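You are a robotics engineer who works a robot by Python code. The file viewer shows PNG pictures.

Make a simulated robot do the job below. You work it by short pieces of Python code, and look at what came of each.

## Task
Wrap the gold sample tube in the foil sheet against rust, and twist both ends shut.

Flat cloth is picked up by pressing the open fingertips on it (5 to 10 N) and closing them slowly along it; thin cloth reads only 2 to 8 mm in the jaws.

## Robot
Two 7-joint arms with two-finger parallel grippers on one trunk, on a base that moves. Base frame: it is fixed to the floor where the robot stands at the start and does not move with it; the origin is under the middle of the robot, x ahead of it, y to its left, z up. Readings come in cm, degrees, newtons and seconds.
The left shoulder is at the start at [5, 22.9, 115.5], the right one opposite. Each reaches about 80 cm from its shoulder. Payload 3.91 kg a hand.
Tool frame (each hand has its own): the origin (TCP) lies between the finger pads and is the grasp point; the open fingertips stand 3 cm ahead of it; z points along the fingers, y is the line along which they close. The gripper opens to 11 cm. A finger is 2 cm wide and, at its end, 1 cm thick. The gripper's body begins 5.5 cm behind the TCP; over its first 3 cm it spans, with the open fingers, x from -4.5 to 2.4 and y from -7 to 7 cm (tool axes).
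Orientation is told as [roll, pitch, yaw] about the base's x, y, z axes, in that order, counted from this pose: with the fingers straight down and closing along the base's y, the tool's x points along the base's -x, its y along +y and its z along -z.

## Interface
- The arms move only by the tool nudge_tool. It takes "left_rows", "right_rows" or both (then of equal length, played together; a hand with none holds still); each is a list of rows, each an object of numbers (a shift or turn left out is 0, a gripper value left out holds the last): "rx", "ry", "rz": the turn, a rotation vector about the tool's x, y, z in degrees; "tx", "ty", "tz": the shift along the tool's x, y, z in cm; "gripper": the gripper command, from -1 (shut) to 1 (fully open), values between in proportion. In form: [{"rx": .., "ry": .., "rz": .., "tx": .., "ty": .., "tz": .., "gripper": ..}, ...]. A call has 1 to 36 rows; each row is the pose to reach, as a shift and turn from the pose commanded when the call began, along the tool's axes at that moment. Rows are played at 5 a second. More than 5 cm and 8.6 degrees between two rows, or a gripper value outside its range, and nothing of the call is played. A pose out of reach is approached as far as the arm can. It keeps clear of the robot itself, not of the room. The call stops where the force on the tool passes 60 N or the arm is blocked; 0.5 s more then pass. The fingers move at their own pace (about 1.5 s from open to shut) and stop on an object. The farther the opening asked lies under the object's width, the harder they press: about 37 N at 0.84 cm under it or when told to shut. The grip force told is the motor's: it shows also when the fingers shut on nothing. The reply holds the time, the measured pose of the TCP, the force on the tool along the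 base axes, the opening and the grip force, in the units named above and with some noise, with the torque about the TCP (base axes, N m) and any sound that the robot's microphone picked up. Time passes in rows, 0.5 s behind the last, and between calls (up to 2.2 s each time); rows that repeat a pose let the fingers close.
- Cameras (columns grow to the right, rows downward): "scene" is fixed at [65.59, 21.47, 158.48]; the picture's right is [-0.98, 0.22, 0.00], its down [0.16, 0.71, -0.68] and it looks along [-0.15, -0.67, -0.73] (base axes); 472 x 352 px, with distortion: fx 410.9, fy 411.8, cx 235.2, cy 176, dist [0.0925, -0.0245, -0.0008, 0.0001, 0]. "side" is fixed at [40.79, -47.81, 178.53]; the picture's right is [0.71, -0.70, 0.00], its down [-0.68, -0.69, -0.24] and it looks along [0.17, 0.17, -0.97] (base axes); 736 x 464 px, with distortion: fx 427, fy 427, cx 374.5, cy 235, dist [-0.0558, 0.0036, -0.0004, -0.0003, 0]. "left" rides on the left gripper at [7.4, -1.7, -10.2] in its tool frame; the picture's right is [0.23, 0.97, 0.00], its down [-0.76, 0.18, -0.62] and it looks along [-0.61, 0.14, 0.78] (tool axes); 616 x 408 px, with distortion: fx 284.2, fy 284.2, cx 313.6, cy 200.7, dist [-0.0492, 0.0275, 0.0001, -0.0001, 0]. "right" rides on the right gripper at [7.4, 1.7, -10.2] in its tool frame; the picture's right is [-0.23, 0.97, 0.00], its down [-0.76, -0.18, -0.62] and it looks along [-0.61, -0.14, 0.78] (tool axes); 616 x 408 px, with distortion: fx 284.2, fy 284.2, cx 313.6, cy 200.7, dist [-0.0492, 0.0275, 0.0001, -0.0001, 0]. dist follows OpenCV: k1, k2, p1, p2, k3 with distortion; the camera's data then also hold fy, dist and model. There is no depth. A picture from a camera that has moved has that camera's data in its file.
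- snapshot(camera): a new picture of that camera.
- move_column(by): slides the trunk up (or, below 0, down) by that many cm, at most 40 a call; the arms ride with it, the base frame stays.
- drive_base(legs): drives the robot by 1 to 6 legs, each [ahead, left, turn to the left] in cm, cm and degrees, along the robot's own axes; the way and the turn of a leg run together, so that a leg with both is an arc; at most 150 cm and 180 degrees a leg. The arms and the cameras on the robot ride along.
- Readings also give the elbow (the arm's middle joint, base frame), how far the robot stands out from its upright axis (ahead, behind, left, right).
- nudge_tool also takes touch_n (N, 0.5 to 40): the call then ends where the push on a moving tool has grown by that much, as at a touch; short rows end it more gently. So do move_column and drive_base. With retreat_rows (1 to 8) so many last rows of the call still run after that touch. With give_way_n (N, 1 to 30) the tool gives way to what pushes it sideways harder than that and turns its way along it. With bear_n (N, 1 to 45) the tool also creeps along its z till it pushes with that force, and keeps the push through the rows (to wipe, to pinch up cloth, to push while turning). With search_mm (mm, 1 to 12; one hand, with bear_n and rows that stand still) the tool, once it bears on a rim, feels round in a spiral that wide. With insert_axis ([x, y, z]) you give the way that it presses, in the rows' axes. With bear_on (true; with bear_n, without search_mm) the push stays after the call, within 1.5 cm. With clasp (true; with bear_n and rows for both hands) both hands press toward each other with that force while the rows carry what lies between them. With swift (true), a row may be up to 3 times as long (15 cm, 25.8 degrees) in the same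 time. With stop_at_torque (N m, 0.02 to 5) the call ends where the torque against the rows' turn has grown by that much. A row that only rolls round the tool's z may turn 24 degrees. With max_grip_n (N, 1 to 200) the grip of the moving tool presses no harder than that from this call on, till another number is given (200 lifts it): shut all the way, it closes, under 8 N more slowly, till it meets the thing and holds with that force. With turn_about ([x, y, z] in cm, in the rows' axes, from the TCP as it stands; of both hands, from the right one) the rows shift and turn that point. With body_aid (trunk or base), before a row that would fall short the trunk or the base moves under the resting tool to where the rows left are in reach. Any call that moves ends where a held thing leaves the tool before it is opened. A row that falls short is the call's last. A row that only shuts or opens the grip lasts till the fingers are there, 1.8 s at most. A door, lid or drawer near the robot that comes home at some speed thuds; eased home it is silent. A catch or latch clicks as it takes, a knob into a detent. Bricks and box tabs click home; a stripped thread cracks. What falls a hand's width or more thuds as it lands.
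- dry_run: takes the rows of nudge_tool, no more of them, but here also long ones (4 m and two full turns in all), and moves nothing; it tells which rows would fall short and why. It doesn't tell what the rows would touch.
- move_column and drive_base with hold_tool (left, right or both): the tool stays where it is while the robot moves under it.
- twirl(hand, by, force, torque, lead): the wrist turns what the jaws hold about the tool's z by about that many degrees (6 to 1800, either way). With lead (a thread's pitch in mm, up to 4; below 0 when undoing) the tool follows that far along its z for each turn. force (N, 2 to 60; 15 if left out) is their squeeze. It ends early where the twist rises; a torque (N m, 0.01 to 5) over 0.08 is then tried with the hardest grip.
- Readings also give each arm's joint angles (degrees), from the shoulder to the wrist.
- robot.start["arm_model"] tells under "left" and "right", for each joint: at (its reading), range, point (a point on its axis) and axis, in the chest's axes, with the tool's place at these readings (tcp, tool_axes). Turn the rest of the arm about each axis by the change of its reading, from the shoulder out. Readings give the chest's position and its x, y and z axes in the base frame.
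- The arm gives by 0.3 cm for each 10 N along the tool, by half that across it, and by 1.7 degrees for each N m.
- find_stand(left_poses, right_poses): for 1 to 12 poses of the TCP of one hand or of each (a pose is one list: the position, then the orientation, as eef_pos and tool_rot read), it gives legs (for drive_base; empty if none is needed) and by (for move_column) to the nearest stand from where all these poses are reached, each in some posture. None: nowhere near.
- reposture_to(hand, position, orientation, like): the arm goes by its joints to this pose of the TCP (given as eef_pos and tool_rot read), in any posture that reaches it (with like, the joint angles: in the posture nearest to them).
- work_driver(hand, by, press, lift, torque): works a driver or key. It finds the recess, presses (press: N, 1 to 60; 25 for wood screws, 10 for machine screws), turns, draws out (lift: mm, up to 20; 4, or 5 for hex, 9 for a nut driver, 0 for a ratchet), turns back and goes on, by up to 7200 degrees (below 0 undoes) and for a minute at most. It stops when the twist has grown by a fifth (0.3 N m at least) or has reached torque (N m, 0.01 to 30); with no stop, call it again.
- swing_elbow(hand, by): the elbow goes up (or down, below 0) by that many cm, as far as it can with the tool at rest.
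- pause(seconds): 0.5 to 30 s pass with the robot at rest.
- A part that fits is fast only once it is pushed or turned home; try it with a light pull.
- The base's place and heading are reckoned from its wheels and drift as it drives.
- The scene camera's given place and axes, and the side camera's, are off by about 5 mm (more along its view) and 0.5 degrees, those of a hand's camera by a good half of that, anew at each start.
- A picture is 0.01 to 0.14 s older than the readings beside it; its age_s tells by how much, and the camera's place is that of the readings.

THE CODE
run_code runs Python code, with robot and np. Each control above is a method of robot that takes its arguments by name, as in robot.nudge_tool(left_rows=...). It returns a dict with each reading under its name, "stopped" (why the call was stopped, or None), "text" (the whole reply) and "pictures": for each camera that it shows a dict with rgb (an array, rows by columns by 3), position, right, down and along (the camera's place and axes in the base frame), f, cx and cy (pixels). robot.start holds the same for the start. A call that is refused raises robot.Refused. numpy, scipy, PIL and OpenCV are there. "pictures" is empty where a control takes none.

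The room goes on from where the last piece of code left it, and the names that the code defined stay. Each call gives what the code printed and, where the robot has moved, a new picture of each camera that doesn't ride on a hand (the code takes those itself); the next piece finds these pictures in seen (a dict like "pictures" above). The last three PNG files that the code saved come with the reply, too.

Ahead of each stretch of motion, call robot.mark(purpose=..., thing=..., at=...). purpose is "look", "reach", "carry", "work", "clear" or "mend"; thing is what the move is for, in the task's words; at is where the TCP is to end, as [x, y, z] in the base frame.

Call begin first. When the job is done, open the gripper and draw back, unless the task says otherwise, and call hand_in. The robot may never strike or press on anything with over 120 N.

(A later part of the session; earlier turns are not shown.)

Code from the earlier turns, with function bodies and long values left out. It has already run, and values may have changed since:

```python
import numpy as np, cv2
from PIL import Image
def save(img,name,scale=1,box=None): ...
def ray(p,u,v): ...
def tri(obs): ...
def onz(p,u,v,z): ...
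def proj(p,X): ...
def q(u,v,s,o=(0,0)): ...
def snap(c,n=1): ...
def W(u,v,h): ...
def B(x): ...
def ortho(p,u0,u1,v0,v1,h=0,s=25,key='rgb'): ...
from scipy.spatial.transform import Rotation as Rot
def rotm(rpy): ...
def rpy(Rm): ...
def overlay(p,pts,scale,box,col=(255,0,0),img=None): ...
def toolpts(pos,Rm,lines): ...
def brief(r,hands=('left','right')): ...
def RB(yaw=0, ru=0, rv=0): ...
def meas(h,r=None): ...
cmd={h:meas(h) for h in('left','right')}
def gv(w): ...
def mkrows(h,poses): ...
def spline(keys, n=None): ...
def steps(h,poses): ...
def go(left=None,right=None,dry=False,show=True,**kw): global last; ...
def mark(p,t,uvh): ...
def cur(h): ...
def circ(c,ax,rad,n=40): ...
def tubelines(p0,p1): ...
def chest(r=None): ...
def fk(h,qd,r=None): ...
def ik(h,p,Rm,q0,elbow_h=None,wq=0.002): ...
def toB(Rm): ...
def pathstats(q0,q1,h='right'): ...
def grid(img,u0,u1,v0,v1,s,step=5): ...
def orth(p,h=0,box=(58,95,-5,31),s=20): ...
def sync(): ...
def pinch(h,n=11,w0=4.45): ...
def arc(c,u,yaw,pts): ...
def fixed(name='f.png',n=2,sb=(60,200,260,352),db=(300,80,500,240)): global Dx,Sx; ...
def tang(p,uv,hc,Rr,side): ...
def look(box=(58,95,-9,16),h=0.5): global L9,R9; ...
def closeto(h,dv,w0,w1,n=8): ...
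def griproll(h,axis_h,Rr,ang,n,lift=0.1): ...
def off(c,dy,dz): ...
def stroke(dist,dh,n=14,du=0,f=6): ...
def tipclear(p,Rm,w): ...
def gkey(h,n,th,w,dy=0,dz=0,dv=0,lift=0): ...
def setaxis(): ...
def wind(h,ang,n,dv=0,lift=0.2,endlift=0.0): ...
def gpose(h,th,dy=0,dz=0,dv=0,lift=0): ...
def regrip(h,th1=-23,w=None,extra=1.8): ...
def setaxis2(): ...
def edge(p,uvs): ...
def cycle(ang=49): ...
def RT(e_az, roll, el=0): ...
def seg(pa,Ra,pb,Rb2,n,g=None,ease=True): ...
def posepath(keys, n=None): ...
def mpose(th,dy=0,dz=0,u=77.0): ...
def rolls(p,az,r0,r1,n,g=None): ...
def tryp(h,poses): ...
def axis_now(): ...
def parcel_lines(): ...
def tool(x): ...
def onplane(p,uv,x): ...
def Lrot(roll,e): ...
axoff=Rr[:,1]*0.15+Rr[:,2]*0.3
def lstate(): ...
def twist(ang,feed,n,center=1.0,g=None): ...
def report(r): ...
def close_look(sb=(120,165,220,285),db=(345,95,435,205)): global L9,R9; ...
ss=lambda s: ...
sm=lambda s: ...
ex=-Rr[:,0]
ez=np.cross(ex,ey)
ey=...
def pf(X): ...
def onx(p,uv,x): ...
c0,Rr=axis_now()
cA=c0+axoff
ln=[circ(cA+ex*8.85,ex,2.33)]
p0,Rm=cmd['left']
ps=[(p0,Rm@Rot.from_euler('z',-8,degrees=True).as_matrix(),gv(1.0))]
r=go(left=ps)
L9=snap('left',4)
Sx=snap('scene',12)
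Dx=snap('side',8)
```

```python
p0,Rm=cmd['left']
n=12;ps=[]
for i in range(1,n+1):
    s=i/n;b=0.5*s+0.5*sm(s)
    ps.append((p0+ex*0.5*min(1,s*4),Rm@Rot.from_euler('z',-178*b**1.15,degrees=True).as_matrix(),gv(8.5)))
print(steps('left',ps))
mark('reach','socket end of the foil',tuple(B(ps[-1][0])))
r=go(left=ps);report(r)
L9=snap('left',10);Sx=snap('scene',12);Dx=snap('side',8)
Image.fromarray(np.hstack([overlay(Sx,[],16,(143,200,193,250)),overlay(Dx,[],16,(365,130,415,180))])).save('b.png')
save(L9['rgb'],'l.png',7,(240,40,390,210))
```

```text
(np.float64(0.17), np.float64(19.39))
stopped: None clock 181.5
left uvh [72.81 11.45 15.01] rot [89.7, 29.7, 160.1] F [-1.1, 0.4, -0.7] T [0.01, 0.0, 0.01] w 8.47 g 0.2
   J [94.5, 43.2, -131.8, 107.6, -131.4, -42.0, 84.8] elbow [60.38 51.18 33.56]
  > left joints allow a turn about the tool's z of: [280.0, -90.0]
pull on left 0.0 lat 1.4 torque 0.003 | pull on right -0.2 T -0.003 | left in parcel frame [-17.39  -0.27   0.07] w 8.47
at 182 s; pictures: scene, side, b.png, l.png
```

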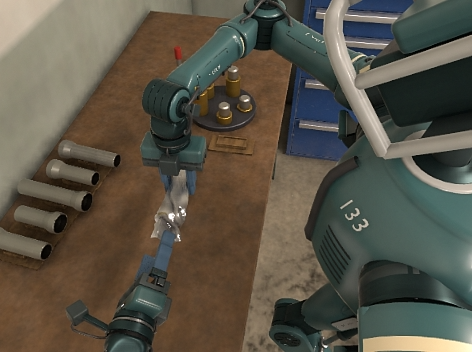

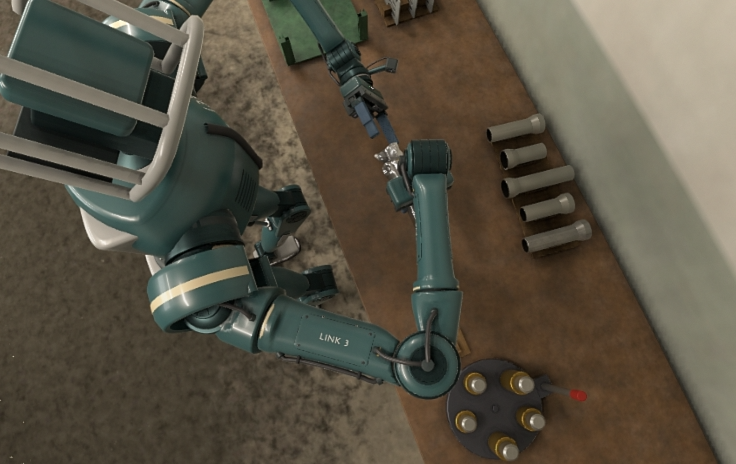

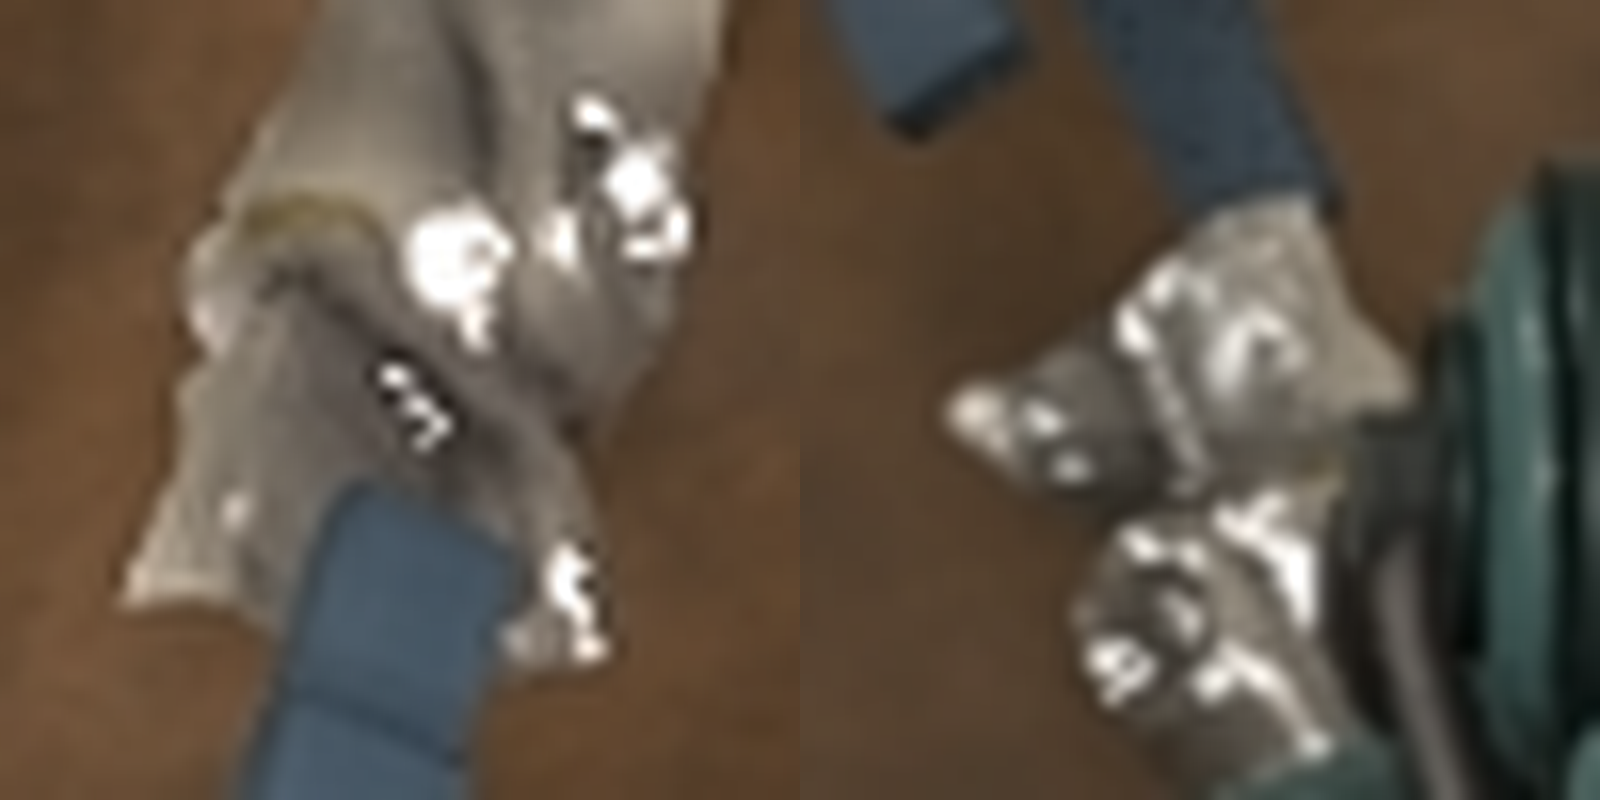

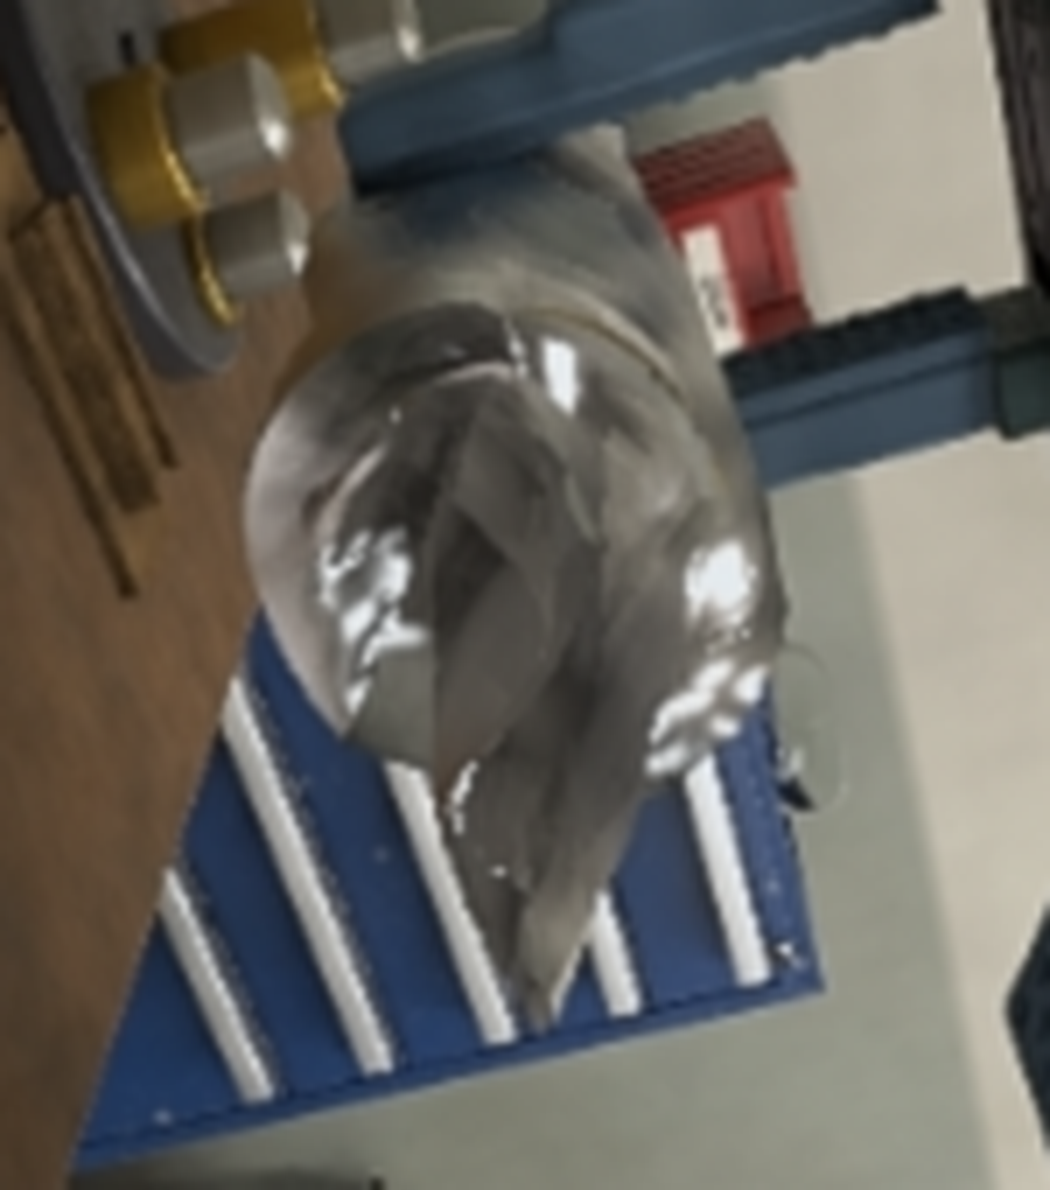

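```python
c0,Rr=axis_now();cA=c0+axoff
S=lambda u,v:(Sx,*q(u,v,16,(143,200)));D=lambda u,v:(Dx,*q(u-800,v,16,(365,130)));L=lambda u,v:(L9,*q(u,v,7,(240,40)))
for nm,obs in dict(robotside=[S(595,650),D(955,405),L(540,1025)],far=[S(125,595),D(1310,200)],far2=[S(125,595),D(1410,390)],farL=[S(125,595),L(480,400)],farL2=[S(125,595),L(345,735)],far3=[D(1310,200),L(435,770)],far4=[D(1410,390),L(345,735)]).items():
    X,e=tri(obs);print(nm,pf(X),e,'tool',np.round((X-cmd['left'][0])@cmd['left'][1],1))
ln=[[cA+ex*x] for x in (9,10,11,12,13,14)]+[circ(cA+ex*8.6,ex,2.33)]
Image.fromarray(np.hstack([overlay(Sx,ln,16,(143,200,193,250)),overlay(Dx,ln,16,(365,130,415,180)),overlay(L9,ln,5,(240,45,390,205))])).save('b.png')
```

```text
robotside [12.24 -3.22 -0.18] [0.42, 0.4, 0.27] tool [-3.1  1.3  5.1]
far [12.66  1.78  1.13] [0.35, 0.35] tool [ 1.9 -0.1  4.7]
far2 [10.84  2.61 -1.64] [0.25, 0.25] tool [ 1.3 -2.9  6.5]
farL [12.    2.08  0.49] [0.45, 0.45] tool [ 1.9 -0.8  5.4]
farL2 [12.38  1.12 -0.53] [0.96, 0.96] tool [ 0.5 -1.2  5. ]
far3 [13.71  1.53 -0.13] [1.03, 1.03] tool [ 1.1 -1.   3.7]
far4 [11.31  1.39 -1.16] [1.49, 1.49] tool [ 0.5 -1.9  6.1]
at 182 s; pictures: none, as the robot has not moved
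```

View /workdir/runs/start0/b.png

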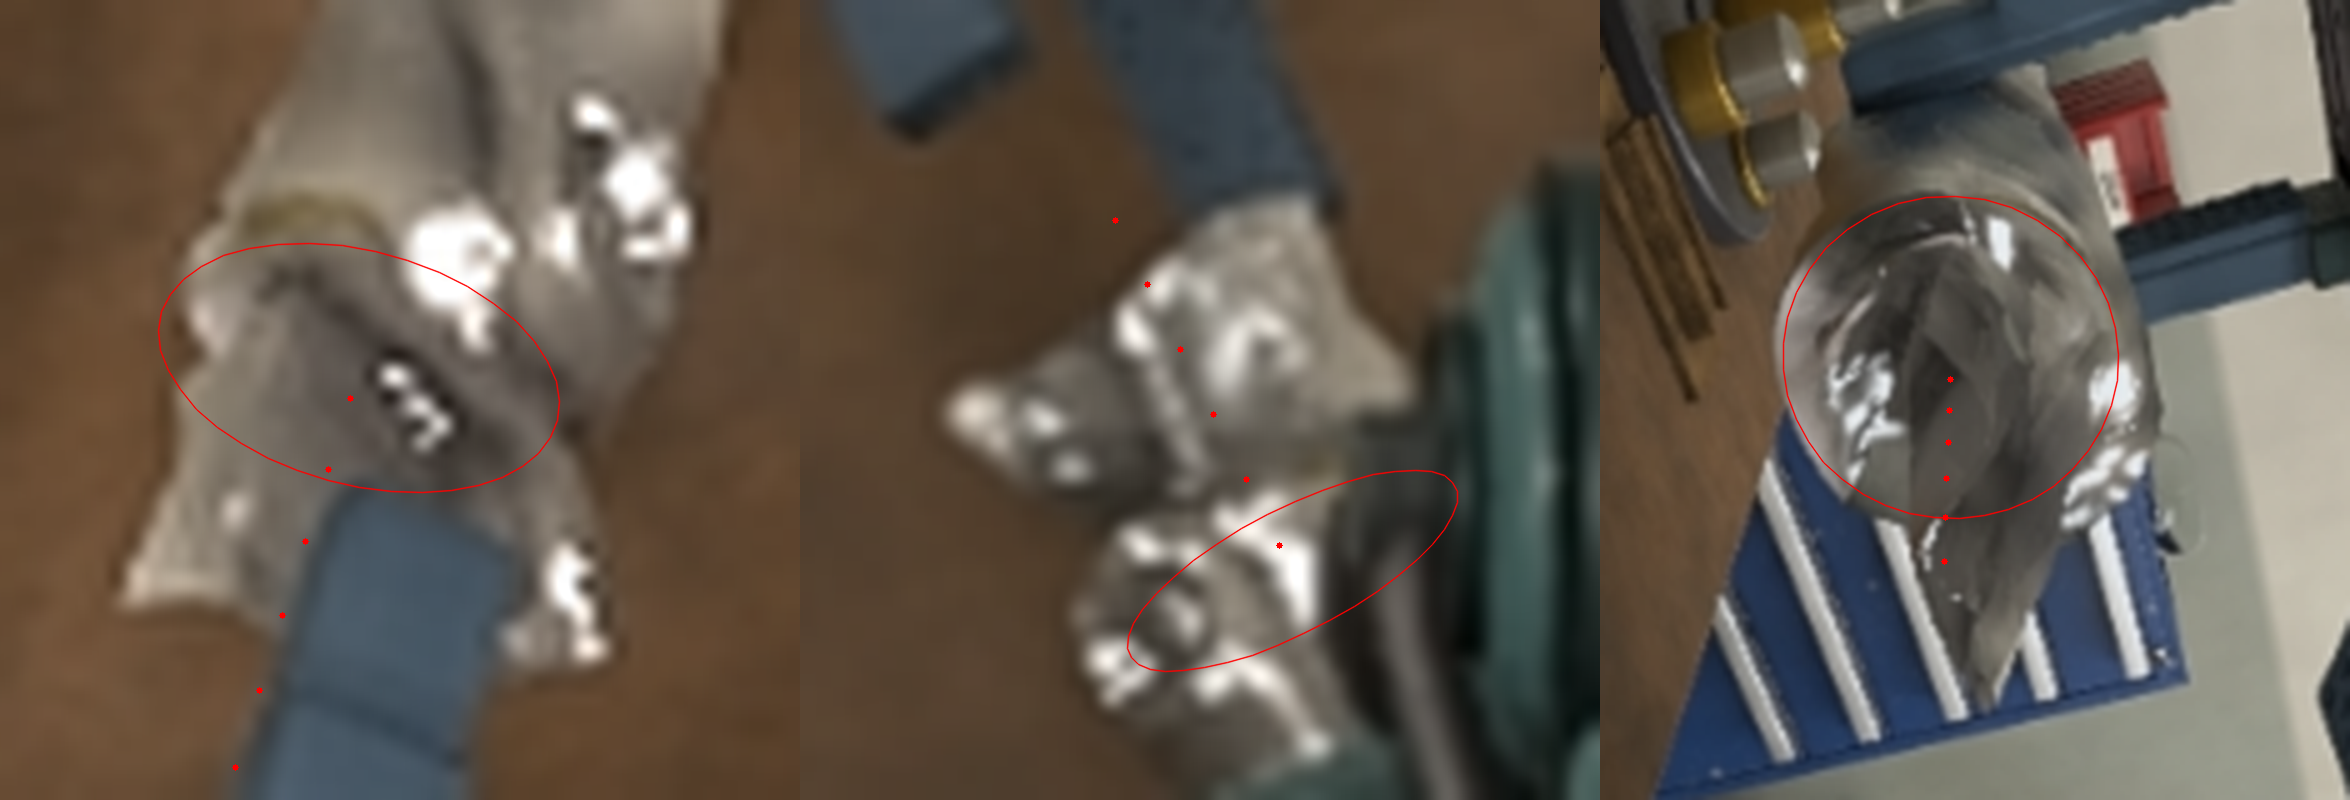

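```python
p0,Rm=cmd['left']
pg=cA+ex*13.85-ey*0.15+ez*0.15
n=6;ps=[]
for i in range(1,n+1):
    s=i/n
    ps.append((p0+(pg-p0)*sm(s),Rm@Rot.from_euler('z',-15*sm(s),degrees=True).as_matrix(),gv(8.5-3.5*s)))
print(steps('left',ps))
mark('reach','socket end of the foil',tuple(B(pg)))
r=go(left=ps+[(ps[-1][0],ps[-1][1],-1.0)],max_grip_n=25);report(r)
L9=snap('left',4);Sx=snap('scene',8);Dx=snap('side',4)
def strip(): return np.hstack([overlay(Sx,[],14,(143,198,193,248)),overlay(Dx,[],14,(365,130,415,180)),overlay(L9,[],4,(235,45,395,220))])
s0=strip()
if r['left_gripper_width']>0.1 and not r['stopped']:
    ps=twist(70,0.5,9,center=0.7)
    mark('work','twist the socket end of the foil shut',tuple(B(ps[-1][0])))
    r=go(left=ps);report(r)
    L9=snap('left',4);Sx=snap('scene',8);Dx=snap('side',4)
Image.fromarray(np.vstack([s0,strip()])).save('b.png')
```

```text
(np.float64(0.85), np.float64(3.61))
stopped: None clock 185.3
left uvh [72.68  7.96 14.92] rot [89.9, 15.0, 160.1] F [-0.3, 0.8, 0.1] T [0.05, 0.0, -0.04] w 0.17 g 23.0
   J [93.3, 37.5, -130.4, 106.8, -124.4, -40.0, 94.4] elbow [62.21 48.67 33.21]
  > left joints allow a turn about the tool's z of: [290.0, -80.0]
pull on left -0.6 lat 0.6 torque 0.017 | pull on right 0.5 T 0.028 | left in parcel frame [-13.84  -0.03   0.18] w 0.17
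stopped: None clock 187.5
left uvh [72.83  7.34 14.75] rot [88.9, 84.9, 159.3] F [0.6, -0.8, 0.0] T [0.03, 0.02, -0.01] w 0.17 g 22.2
   J [82.3, 41.9, -115.6, 106.5, -139.6, -31.9, 34.8] elbow [60.61 50.16 28.88]
  > left joints allow a turn about the tool's z of: [220.0, -150.0]
pull on left 0.5 lat 0.8 torque 0.029 | pull on right -0.7 T -0.02 | left in parcel frame [-13.34  -0.17   0.25] w 0.17
at 188 s; pictures: scene, side
```

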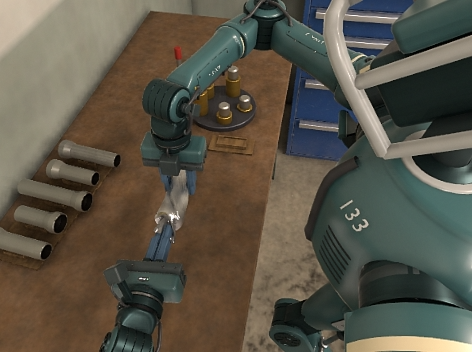

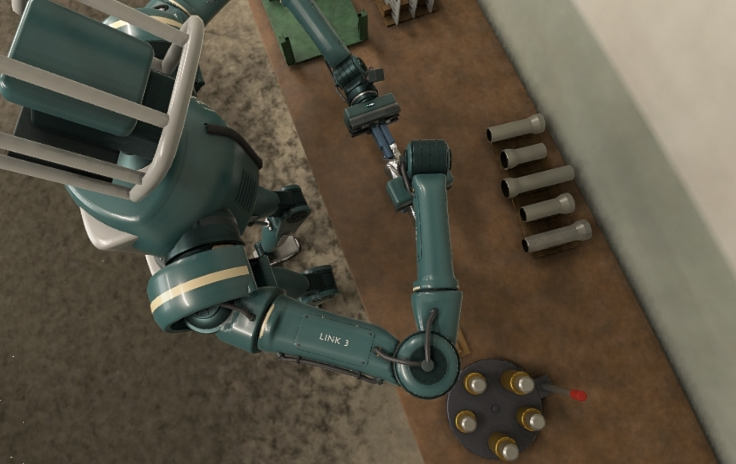

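View /workdir/runs/start0/b.png

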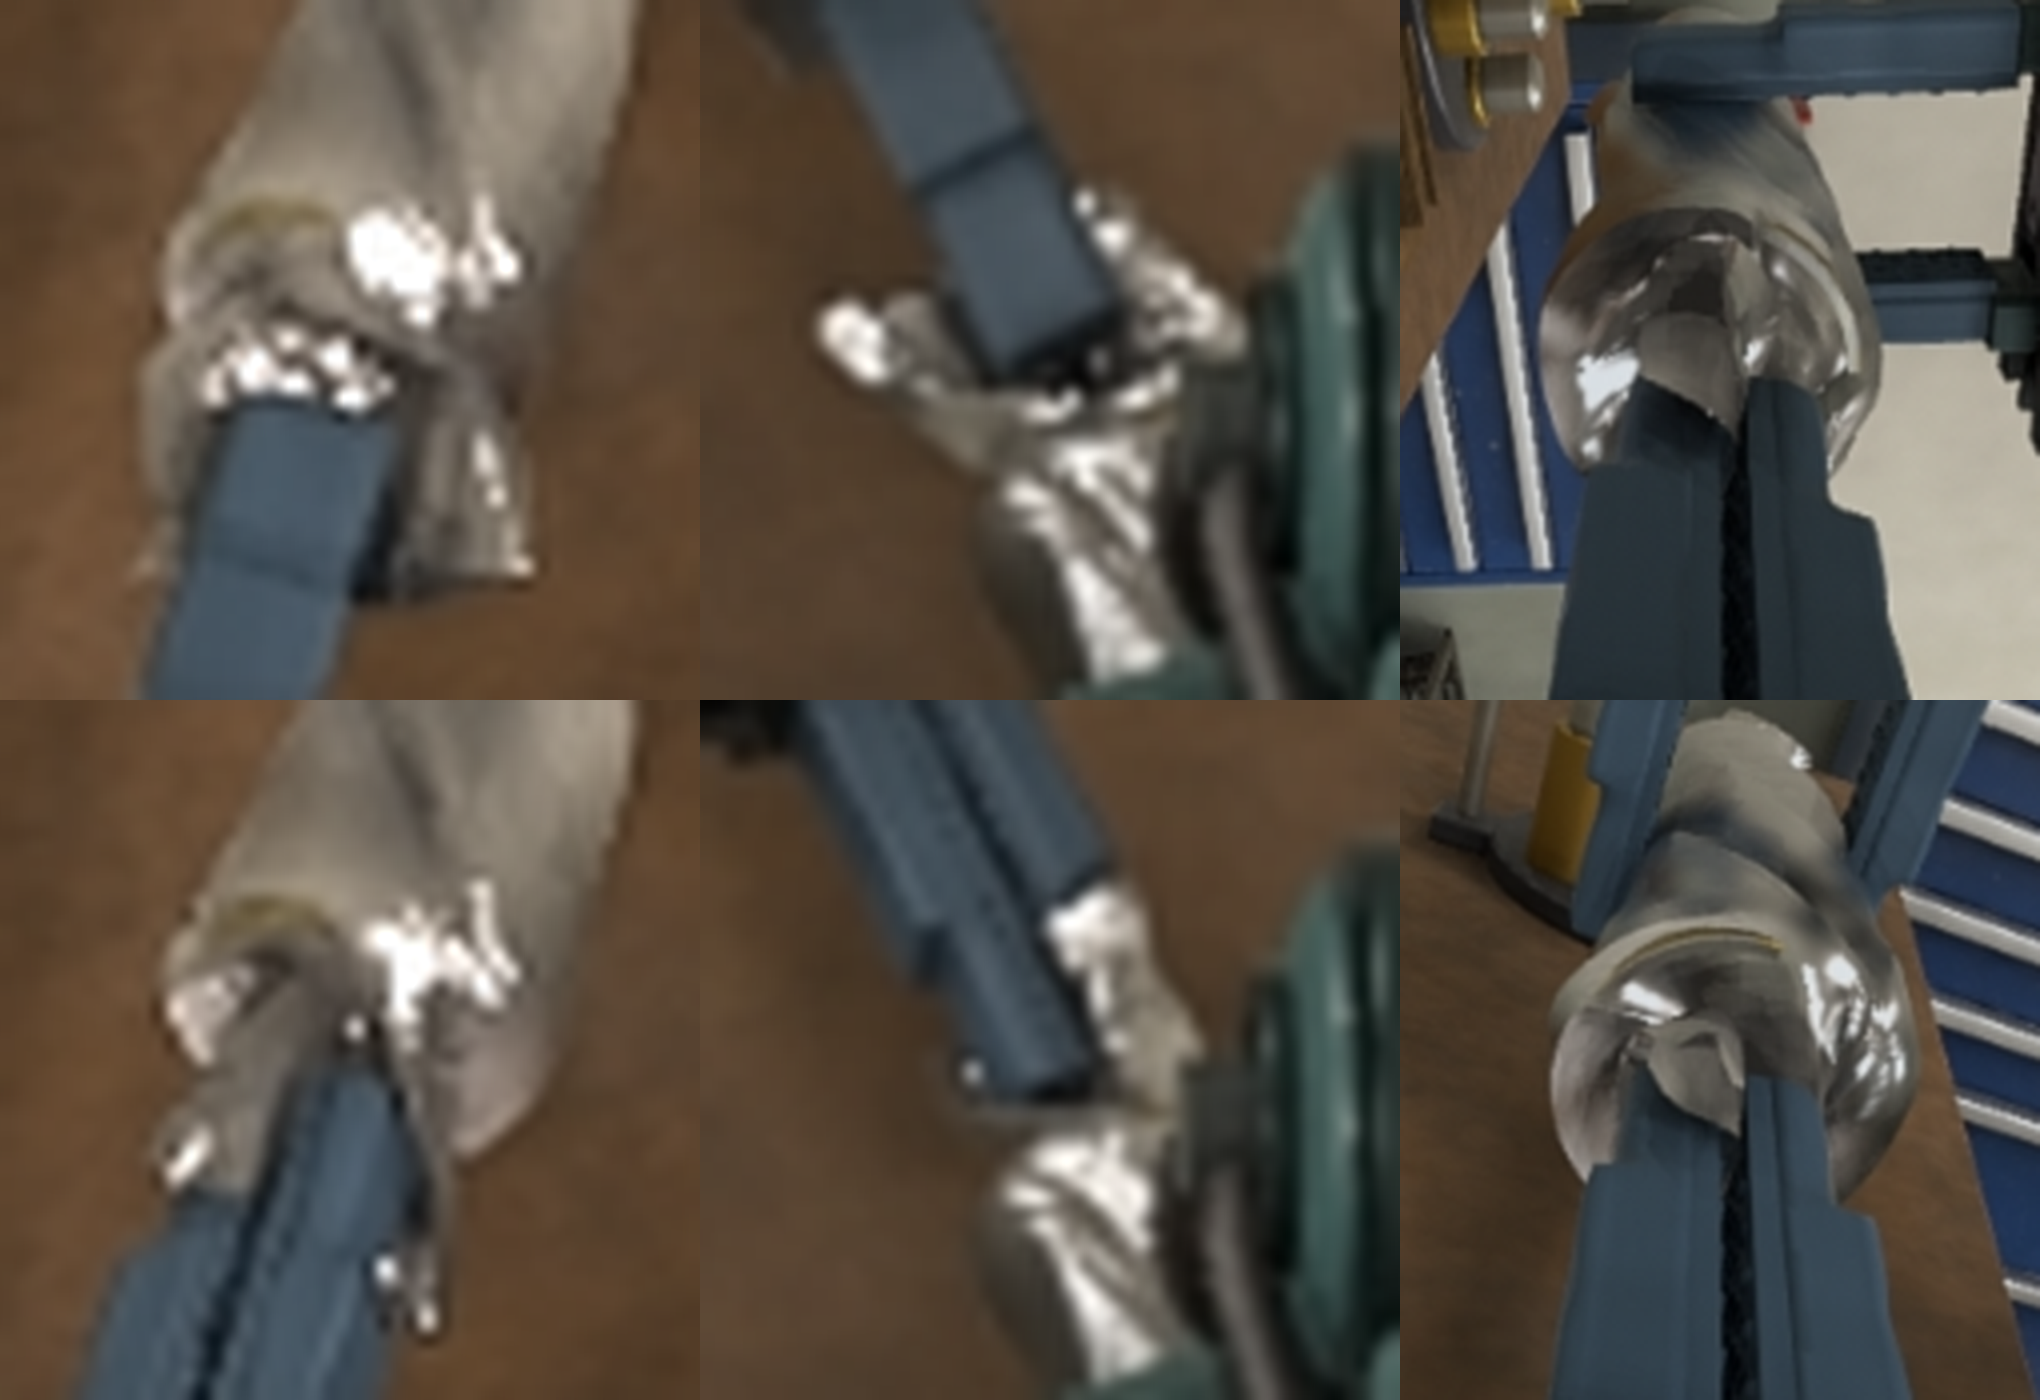

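```python
s0=strip()
ps=twist(70,0.1,9,center=0.5)
mark('work','twist the socket end of the foil shut',tuple(B(ps[-1][0])))
r=go(left=ps);report(r)
L9=snap('left',4);Sx=snap('scene',8);Dx=snap('side',4)
Image.fromarray(np.vstack([s0,strip()])).save('c.png')
```

```text
stopped: None clock 189.8
left uvh [72.83  7.15 14.78] rot [-89.6, 25.0, -19.3] F [-0.4, -0.6, 0.0] T [0.0, 0.07, 0.04] w 0.17 g 22.3
   J [80.8, 42.6, -112.8, 107.0, -143.0, -30.1, -32.2] elbow [59.99 50.57 28.11]
  > left joints allow a turn about the tool's z of: [150.0, -220.0]
pull on left 0.7 lat 0.2 torque 0.066 | pull on right 1.0 T -0.01 | left in parcel frame [-13.24  -0.2    0.21] w 0.17
at 190 s; pictures: scene, side
```

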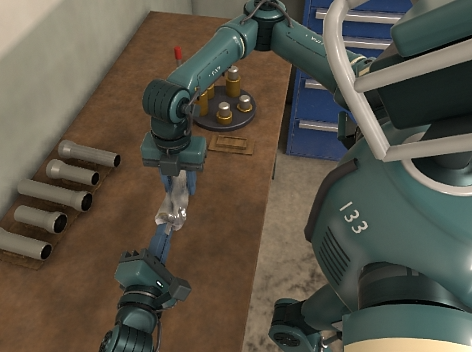

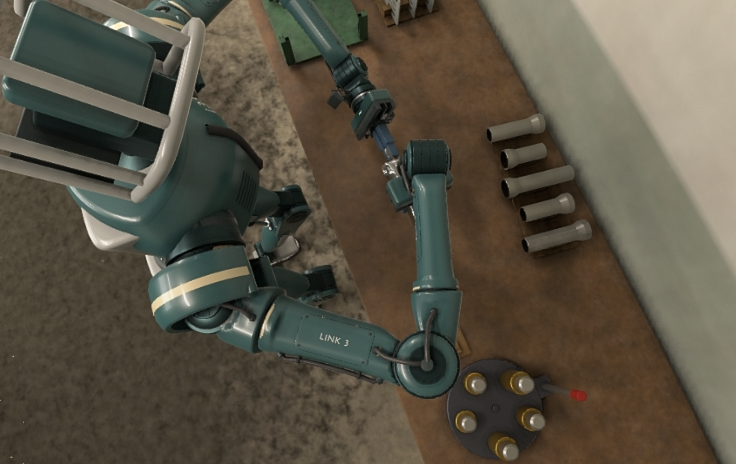

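View /workdir/runs/start0/c.png

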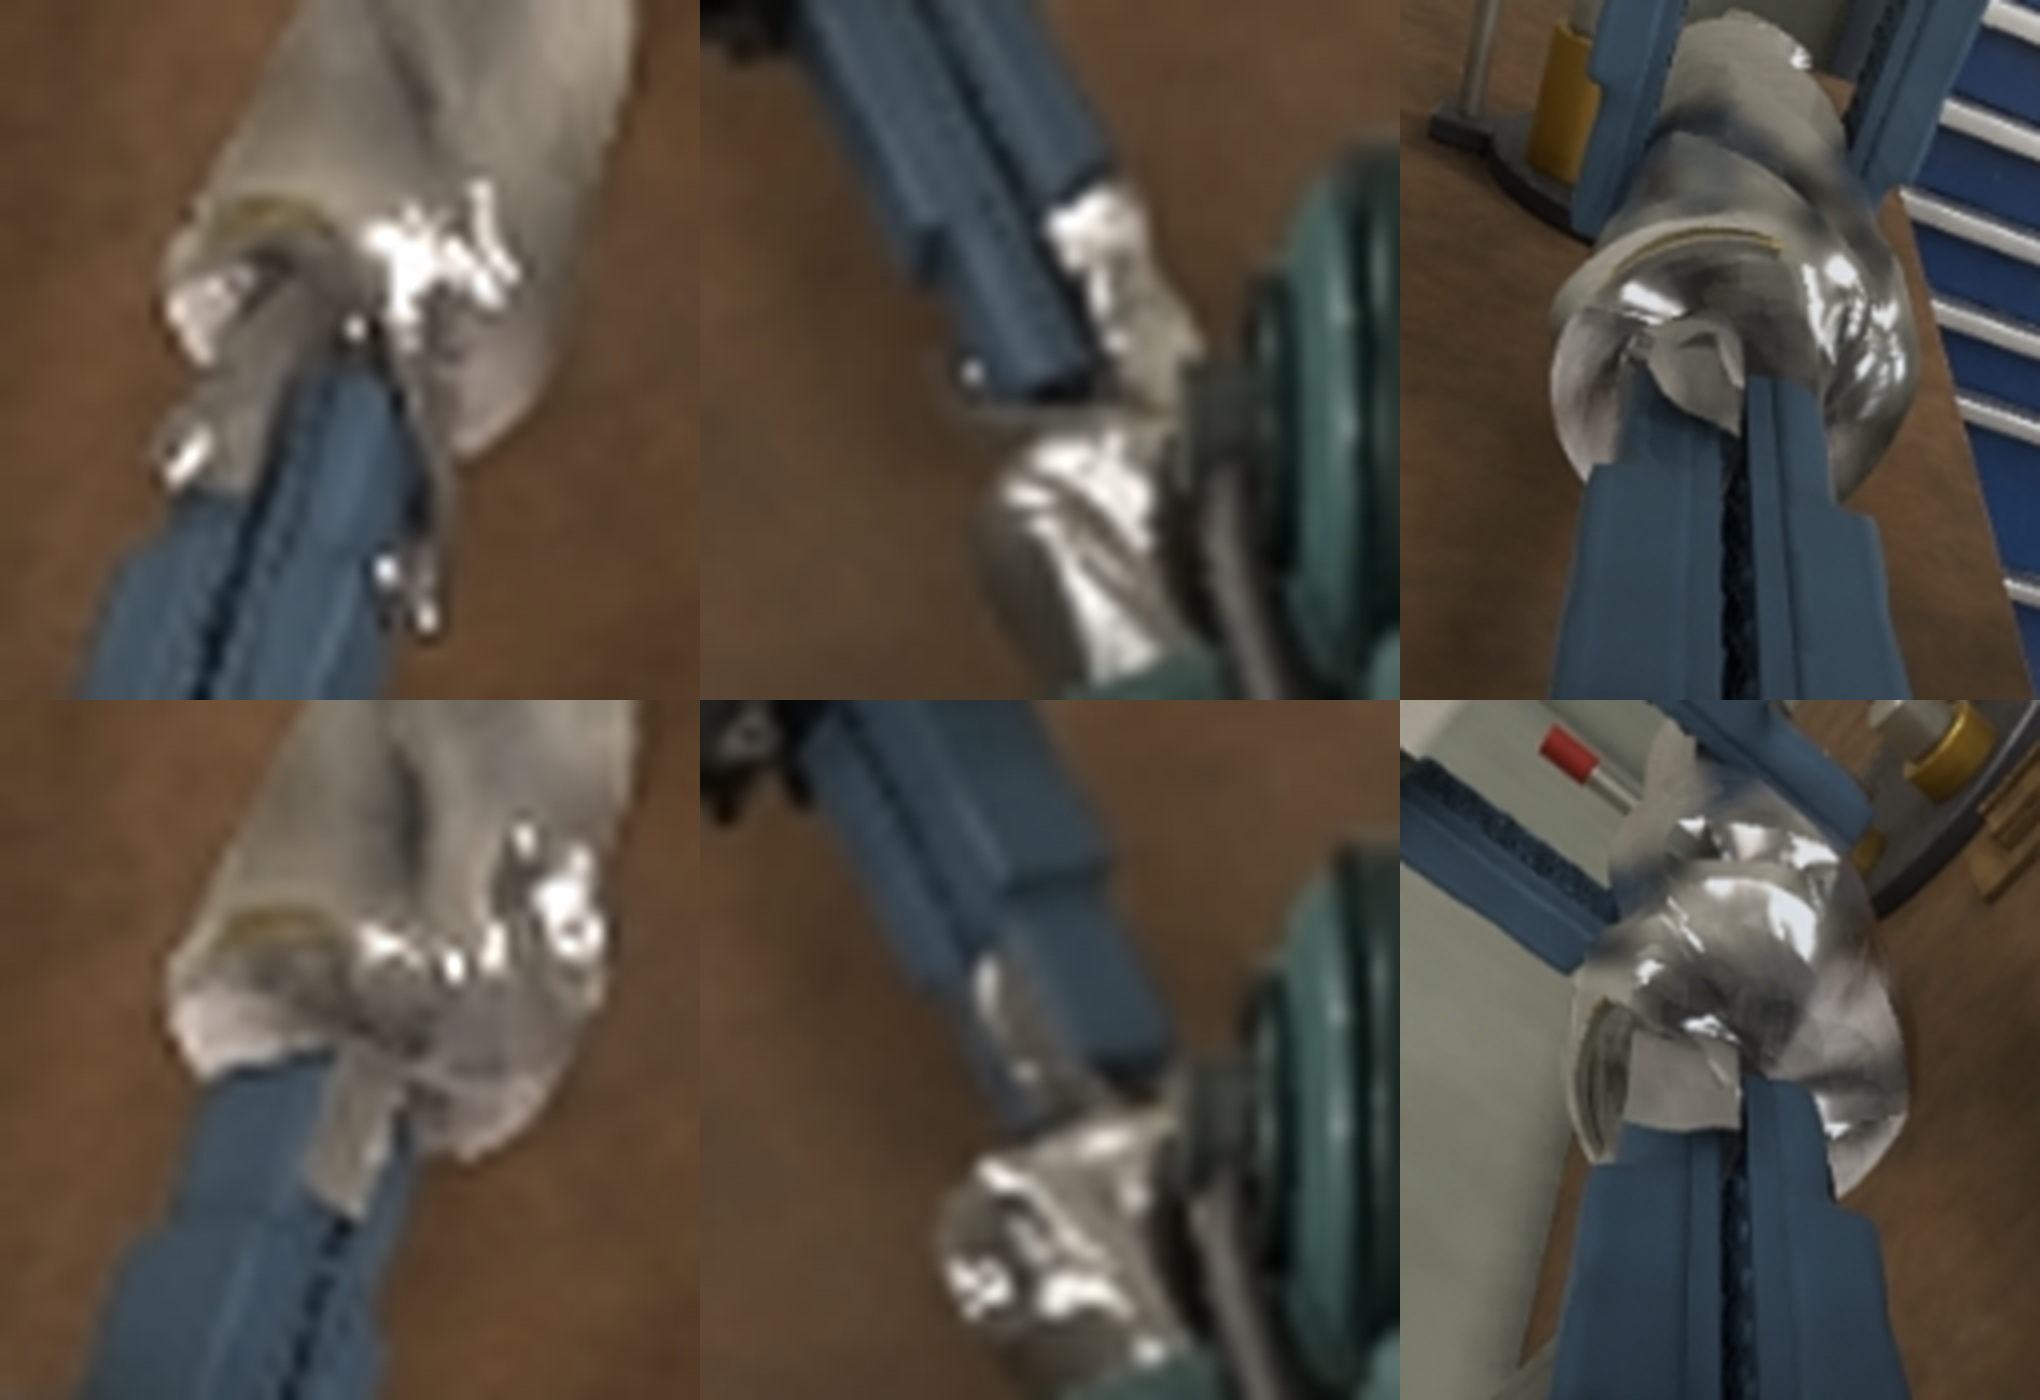

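```python
s0=strip()
ps=twist(60,-0.05,8,center=0.3)
mark('work','twist the socket end of the foil shut',tuple(B(ps[-1][0])))
r=go(left=ps);report(r)
L9=snap('left',4);Sx=snap('scene',8);Dx=snap('side',4)
Image.fromarray(np.vstack([s0,strip()])).resize((1600,1098),Image.LANCZOS).save('c.png')
```

```text
stopped: None clock 191.8
left uvh [72.86  7.2  14.78] rot [-89.9, -35.2, -19.8] F [-0.6, -1.5, 0.6] T [0.0, 0.05, -0.07] w 0.17 g 21.9
   J [79.5, 42.7, -111.7, 106.4, -144.9, -30.3, -91.2] elbow [60.03 50.3  27.89]
  > left joints allow a turn about the tool's z of: [90.0, -280.0]
pull on left 1.6 lat 0.6 torque 0.047 | pull on right 1.1 T -0.103 | left in parcel frame [-13.29  -0.1    0.24] w 0.17
at 192 s; pictures: scene, side, c.png
```

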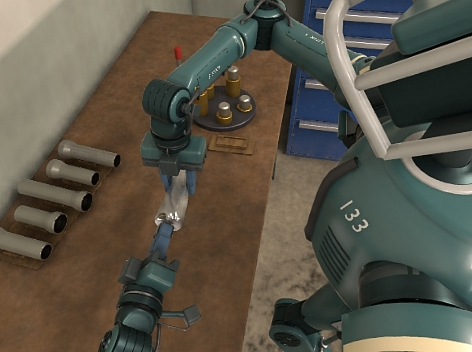

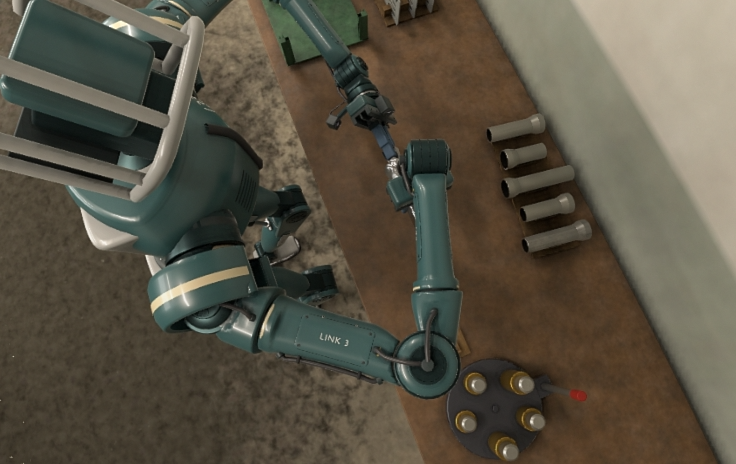

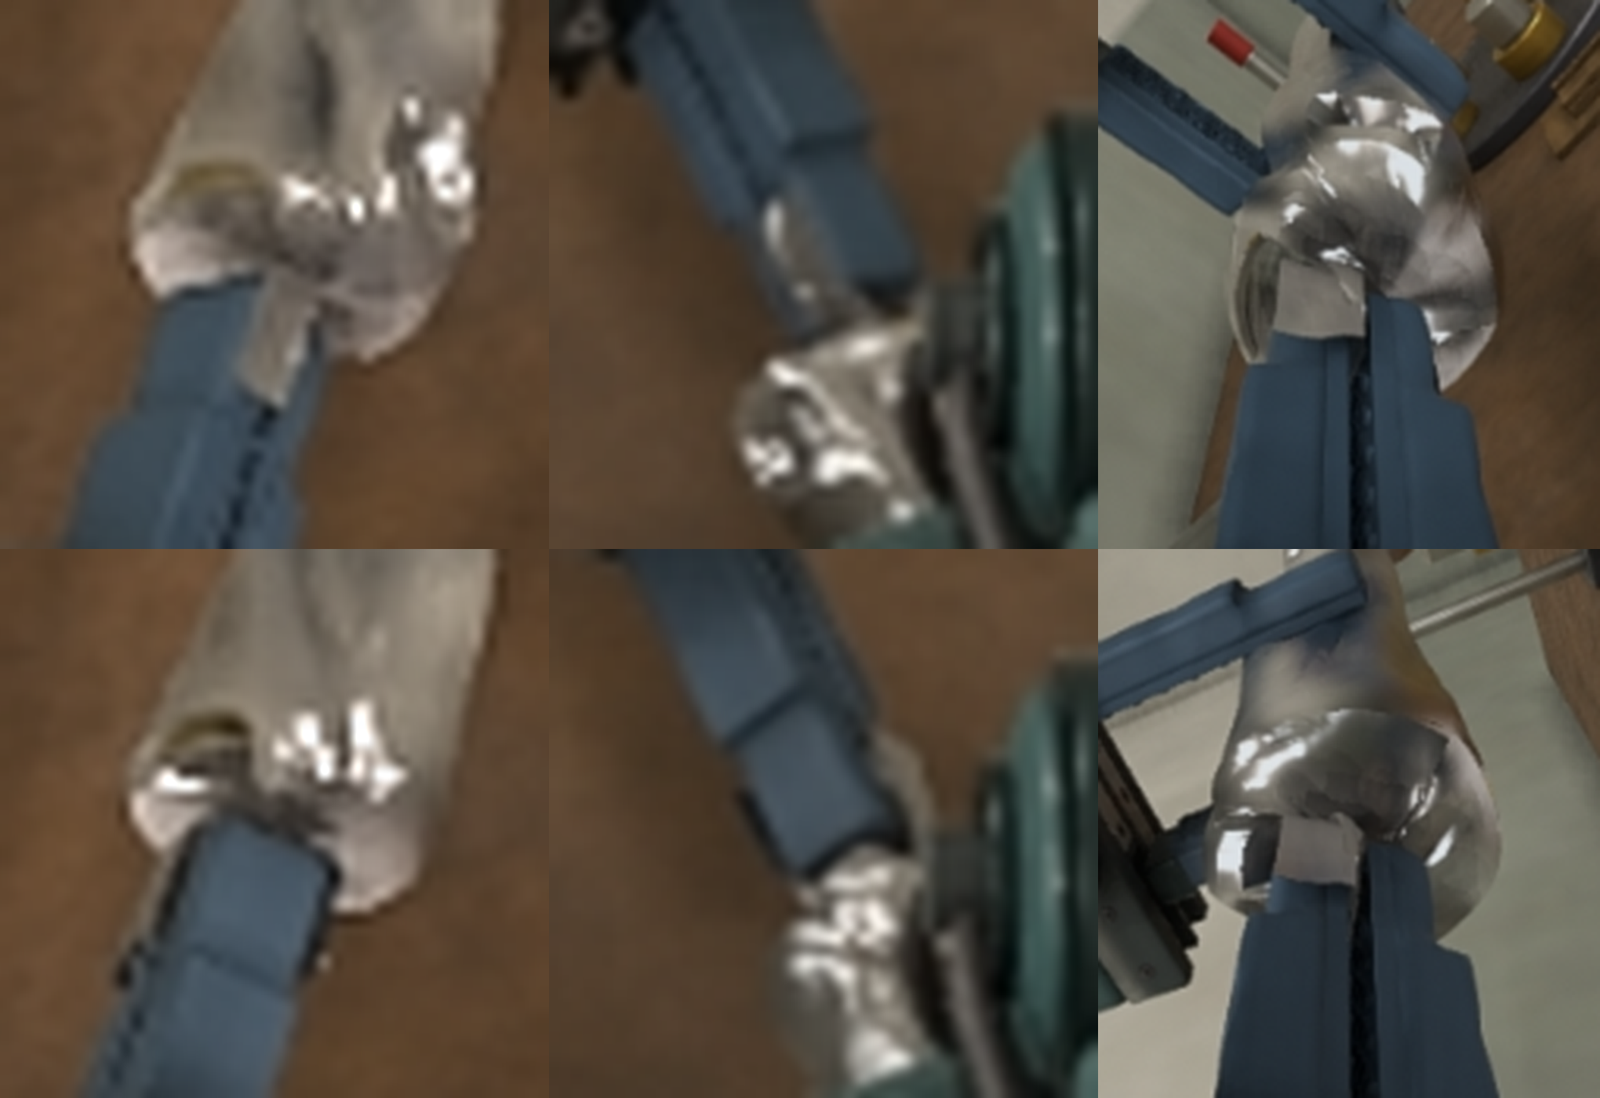

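```python
s0=strip()
ps=twist(60,0.1,8,center=0.3)
mark('work','twist the socket end of the foil shut',tuple(B(ps[-1][0])))
r=go(left=ps);report(r)
L9=snap('left',4);Sx=snap('scene',8);Dx=snap('side',4)
Image.fromarray(np.vstack([s0,strip()])).resize((1600,1098),Image.LANCZOS).save('c.png')
```

```text
stopped: None clock 193.8
left uvh [72.73  7.28 14.65] rot [86.6, -84.8, 163.4] F [-2.3, -0.5, -0.2] T [0.0, 0.14, -0.04] w 0.16 g 22.7
   J [78.6, 43.4, -109.8, 107.0, -147.8, -29.3, -148.4] elbow [60.18 51.01 27.24]
  > left joints allow a turn about the tool's z of: [30.0, -340.0]
pull on left 1.3 lat 2.0 torque 0.131 | pull on right 1.8 T -0.173 | left in parcel frame [-13.17  -0.08   0.31] w 0.16
at 194 s; pictures: scene, side, c.png
```

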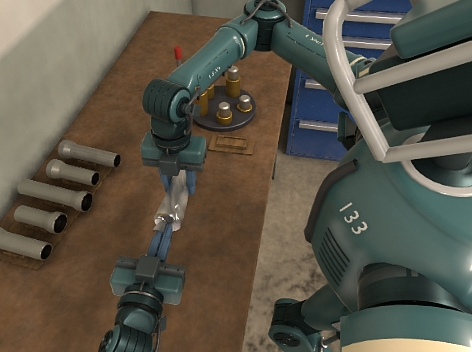

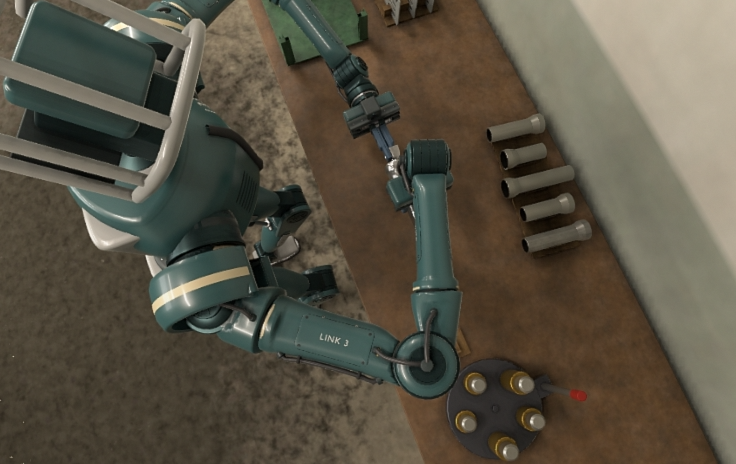

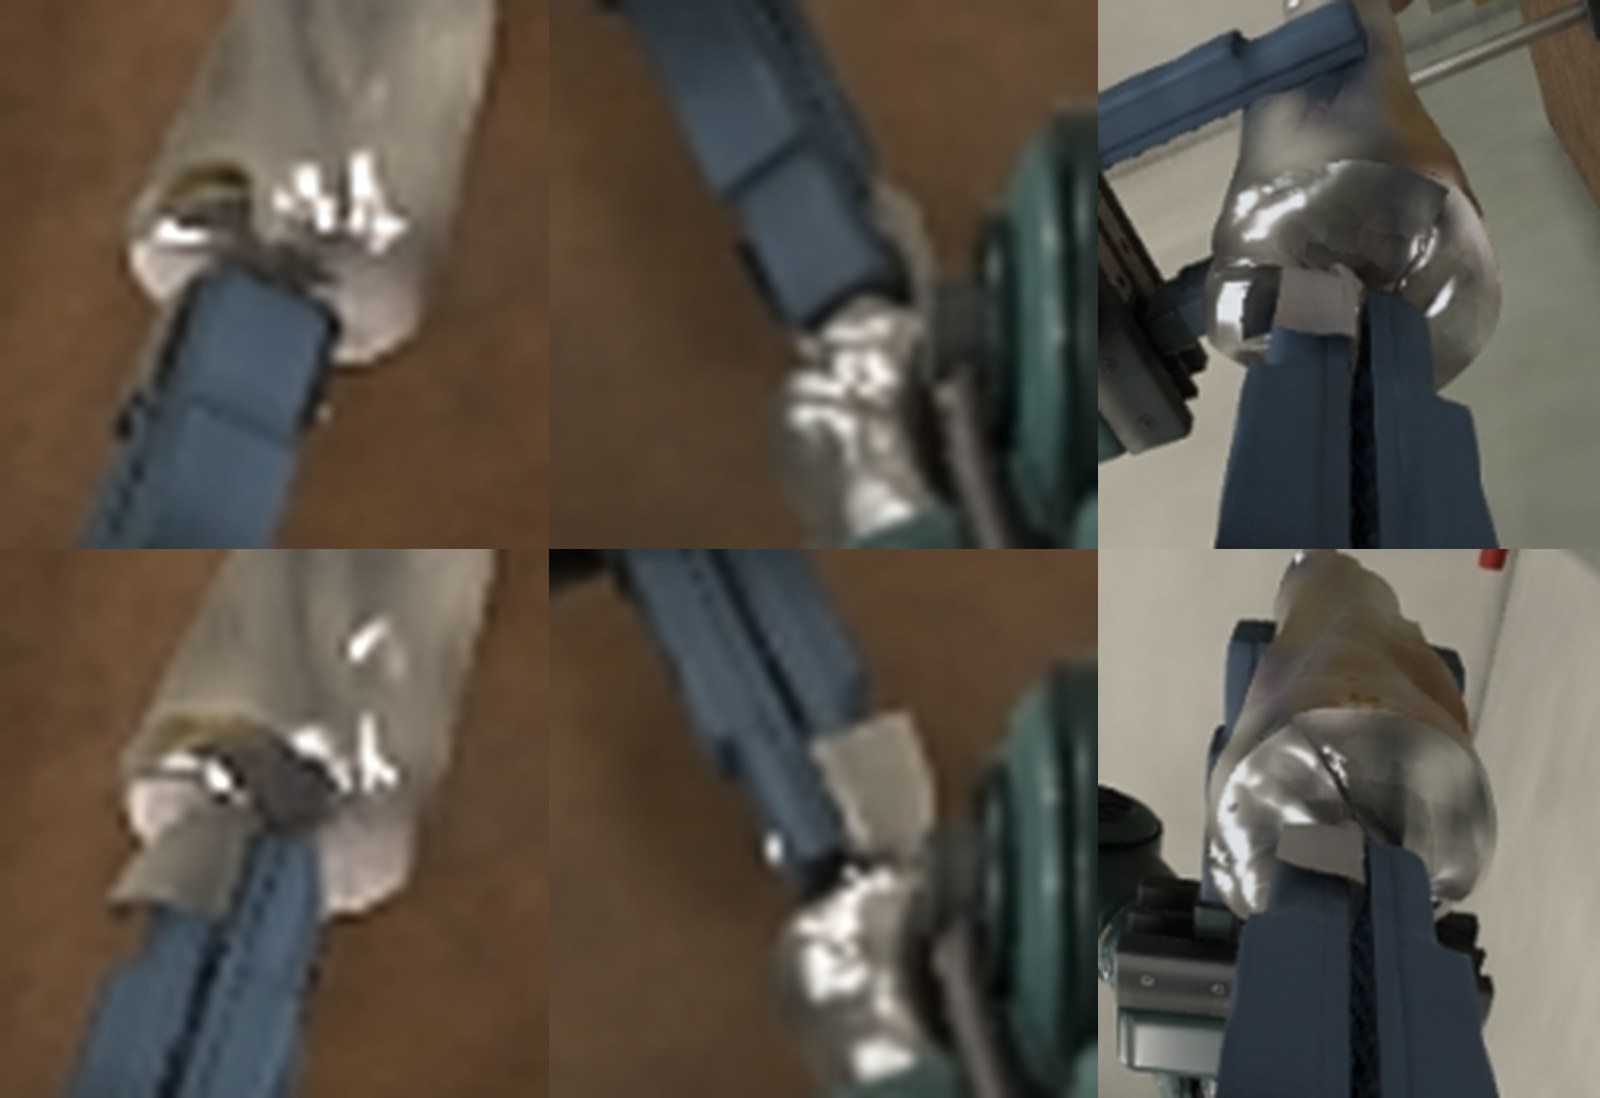

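```python
s0=strip()
ps=twist(-35,-0.55,5,center=0.0)
mark('work','twist the socket end of the foil shut',tuple(B(ps[-1][0])))
r=go(left=ps);report(r)
L9=snap('left',4);Sx=snap('scene',8);Dx=snap('side',4)
Image.fromarray(np.vstack([s0,strip()])).resize((1600,1098),Image.LANCZOS).save('c.png')
```

```text
stopped: None clock 195.1
left uvh [72.66  7.9  14.7 ] rot [-90.1, -60.0, -19.4] F [-0.7, -2.1, 0.8] T [-0.03, 0.03, -0.01] w 0.19 g 22.9
   J [83.7, 42.4, -116.8, 107.1, -138.5, -32.5, -120.7] elbow [60.63 50.54 29.25]
  > left joints allow a turn about the tool's z of: [70.0, -310.0]
pull on left 2.2 lat 0.8 torque 0.018 | pull on right 1.4 T 0.015 | left in parcel frame [-13.71  -0.18   0.29] w 0.19
at 195 s; pictures: scene, side, c.png
```

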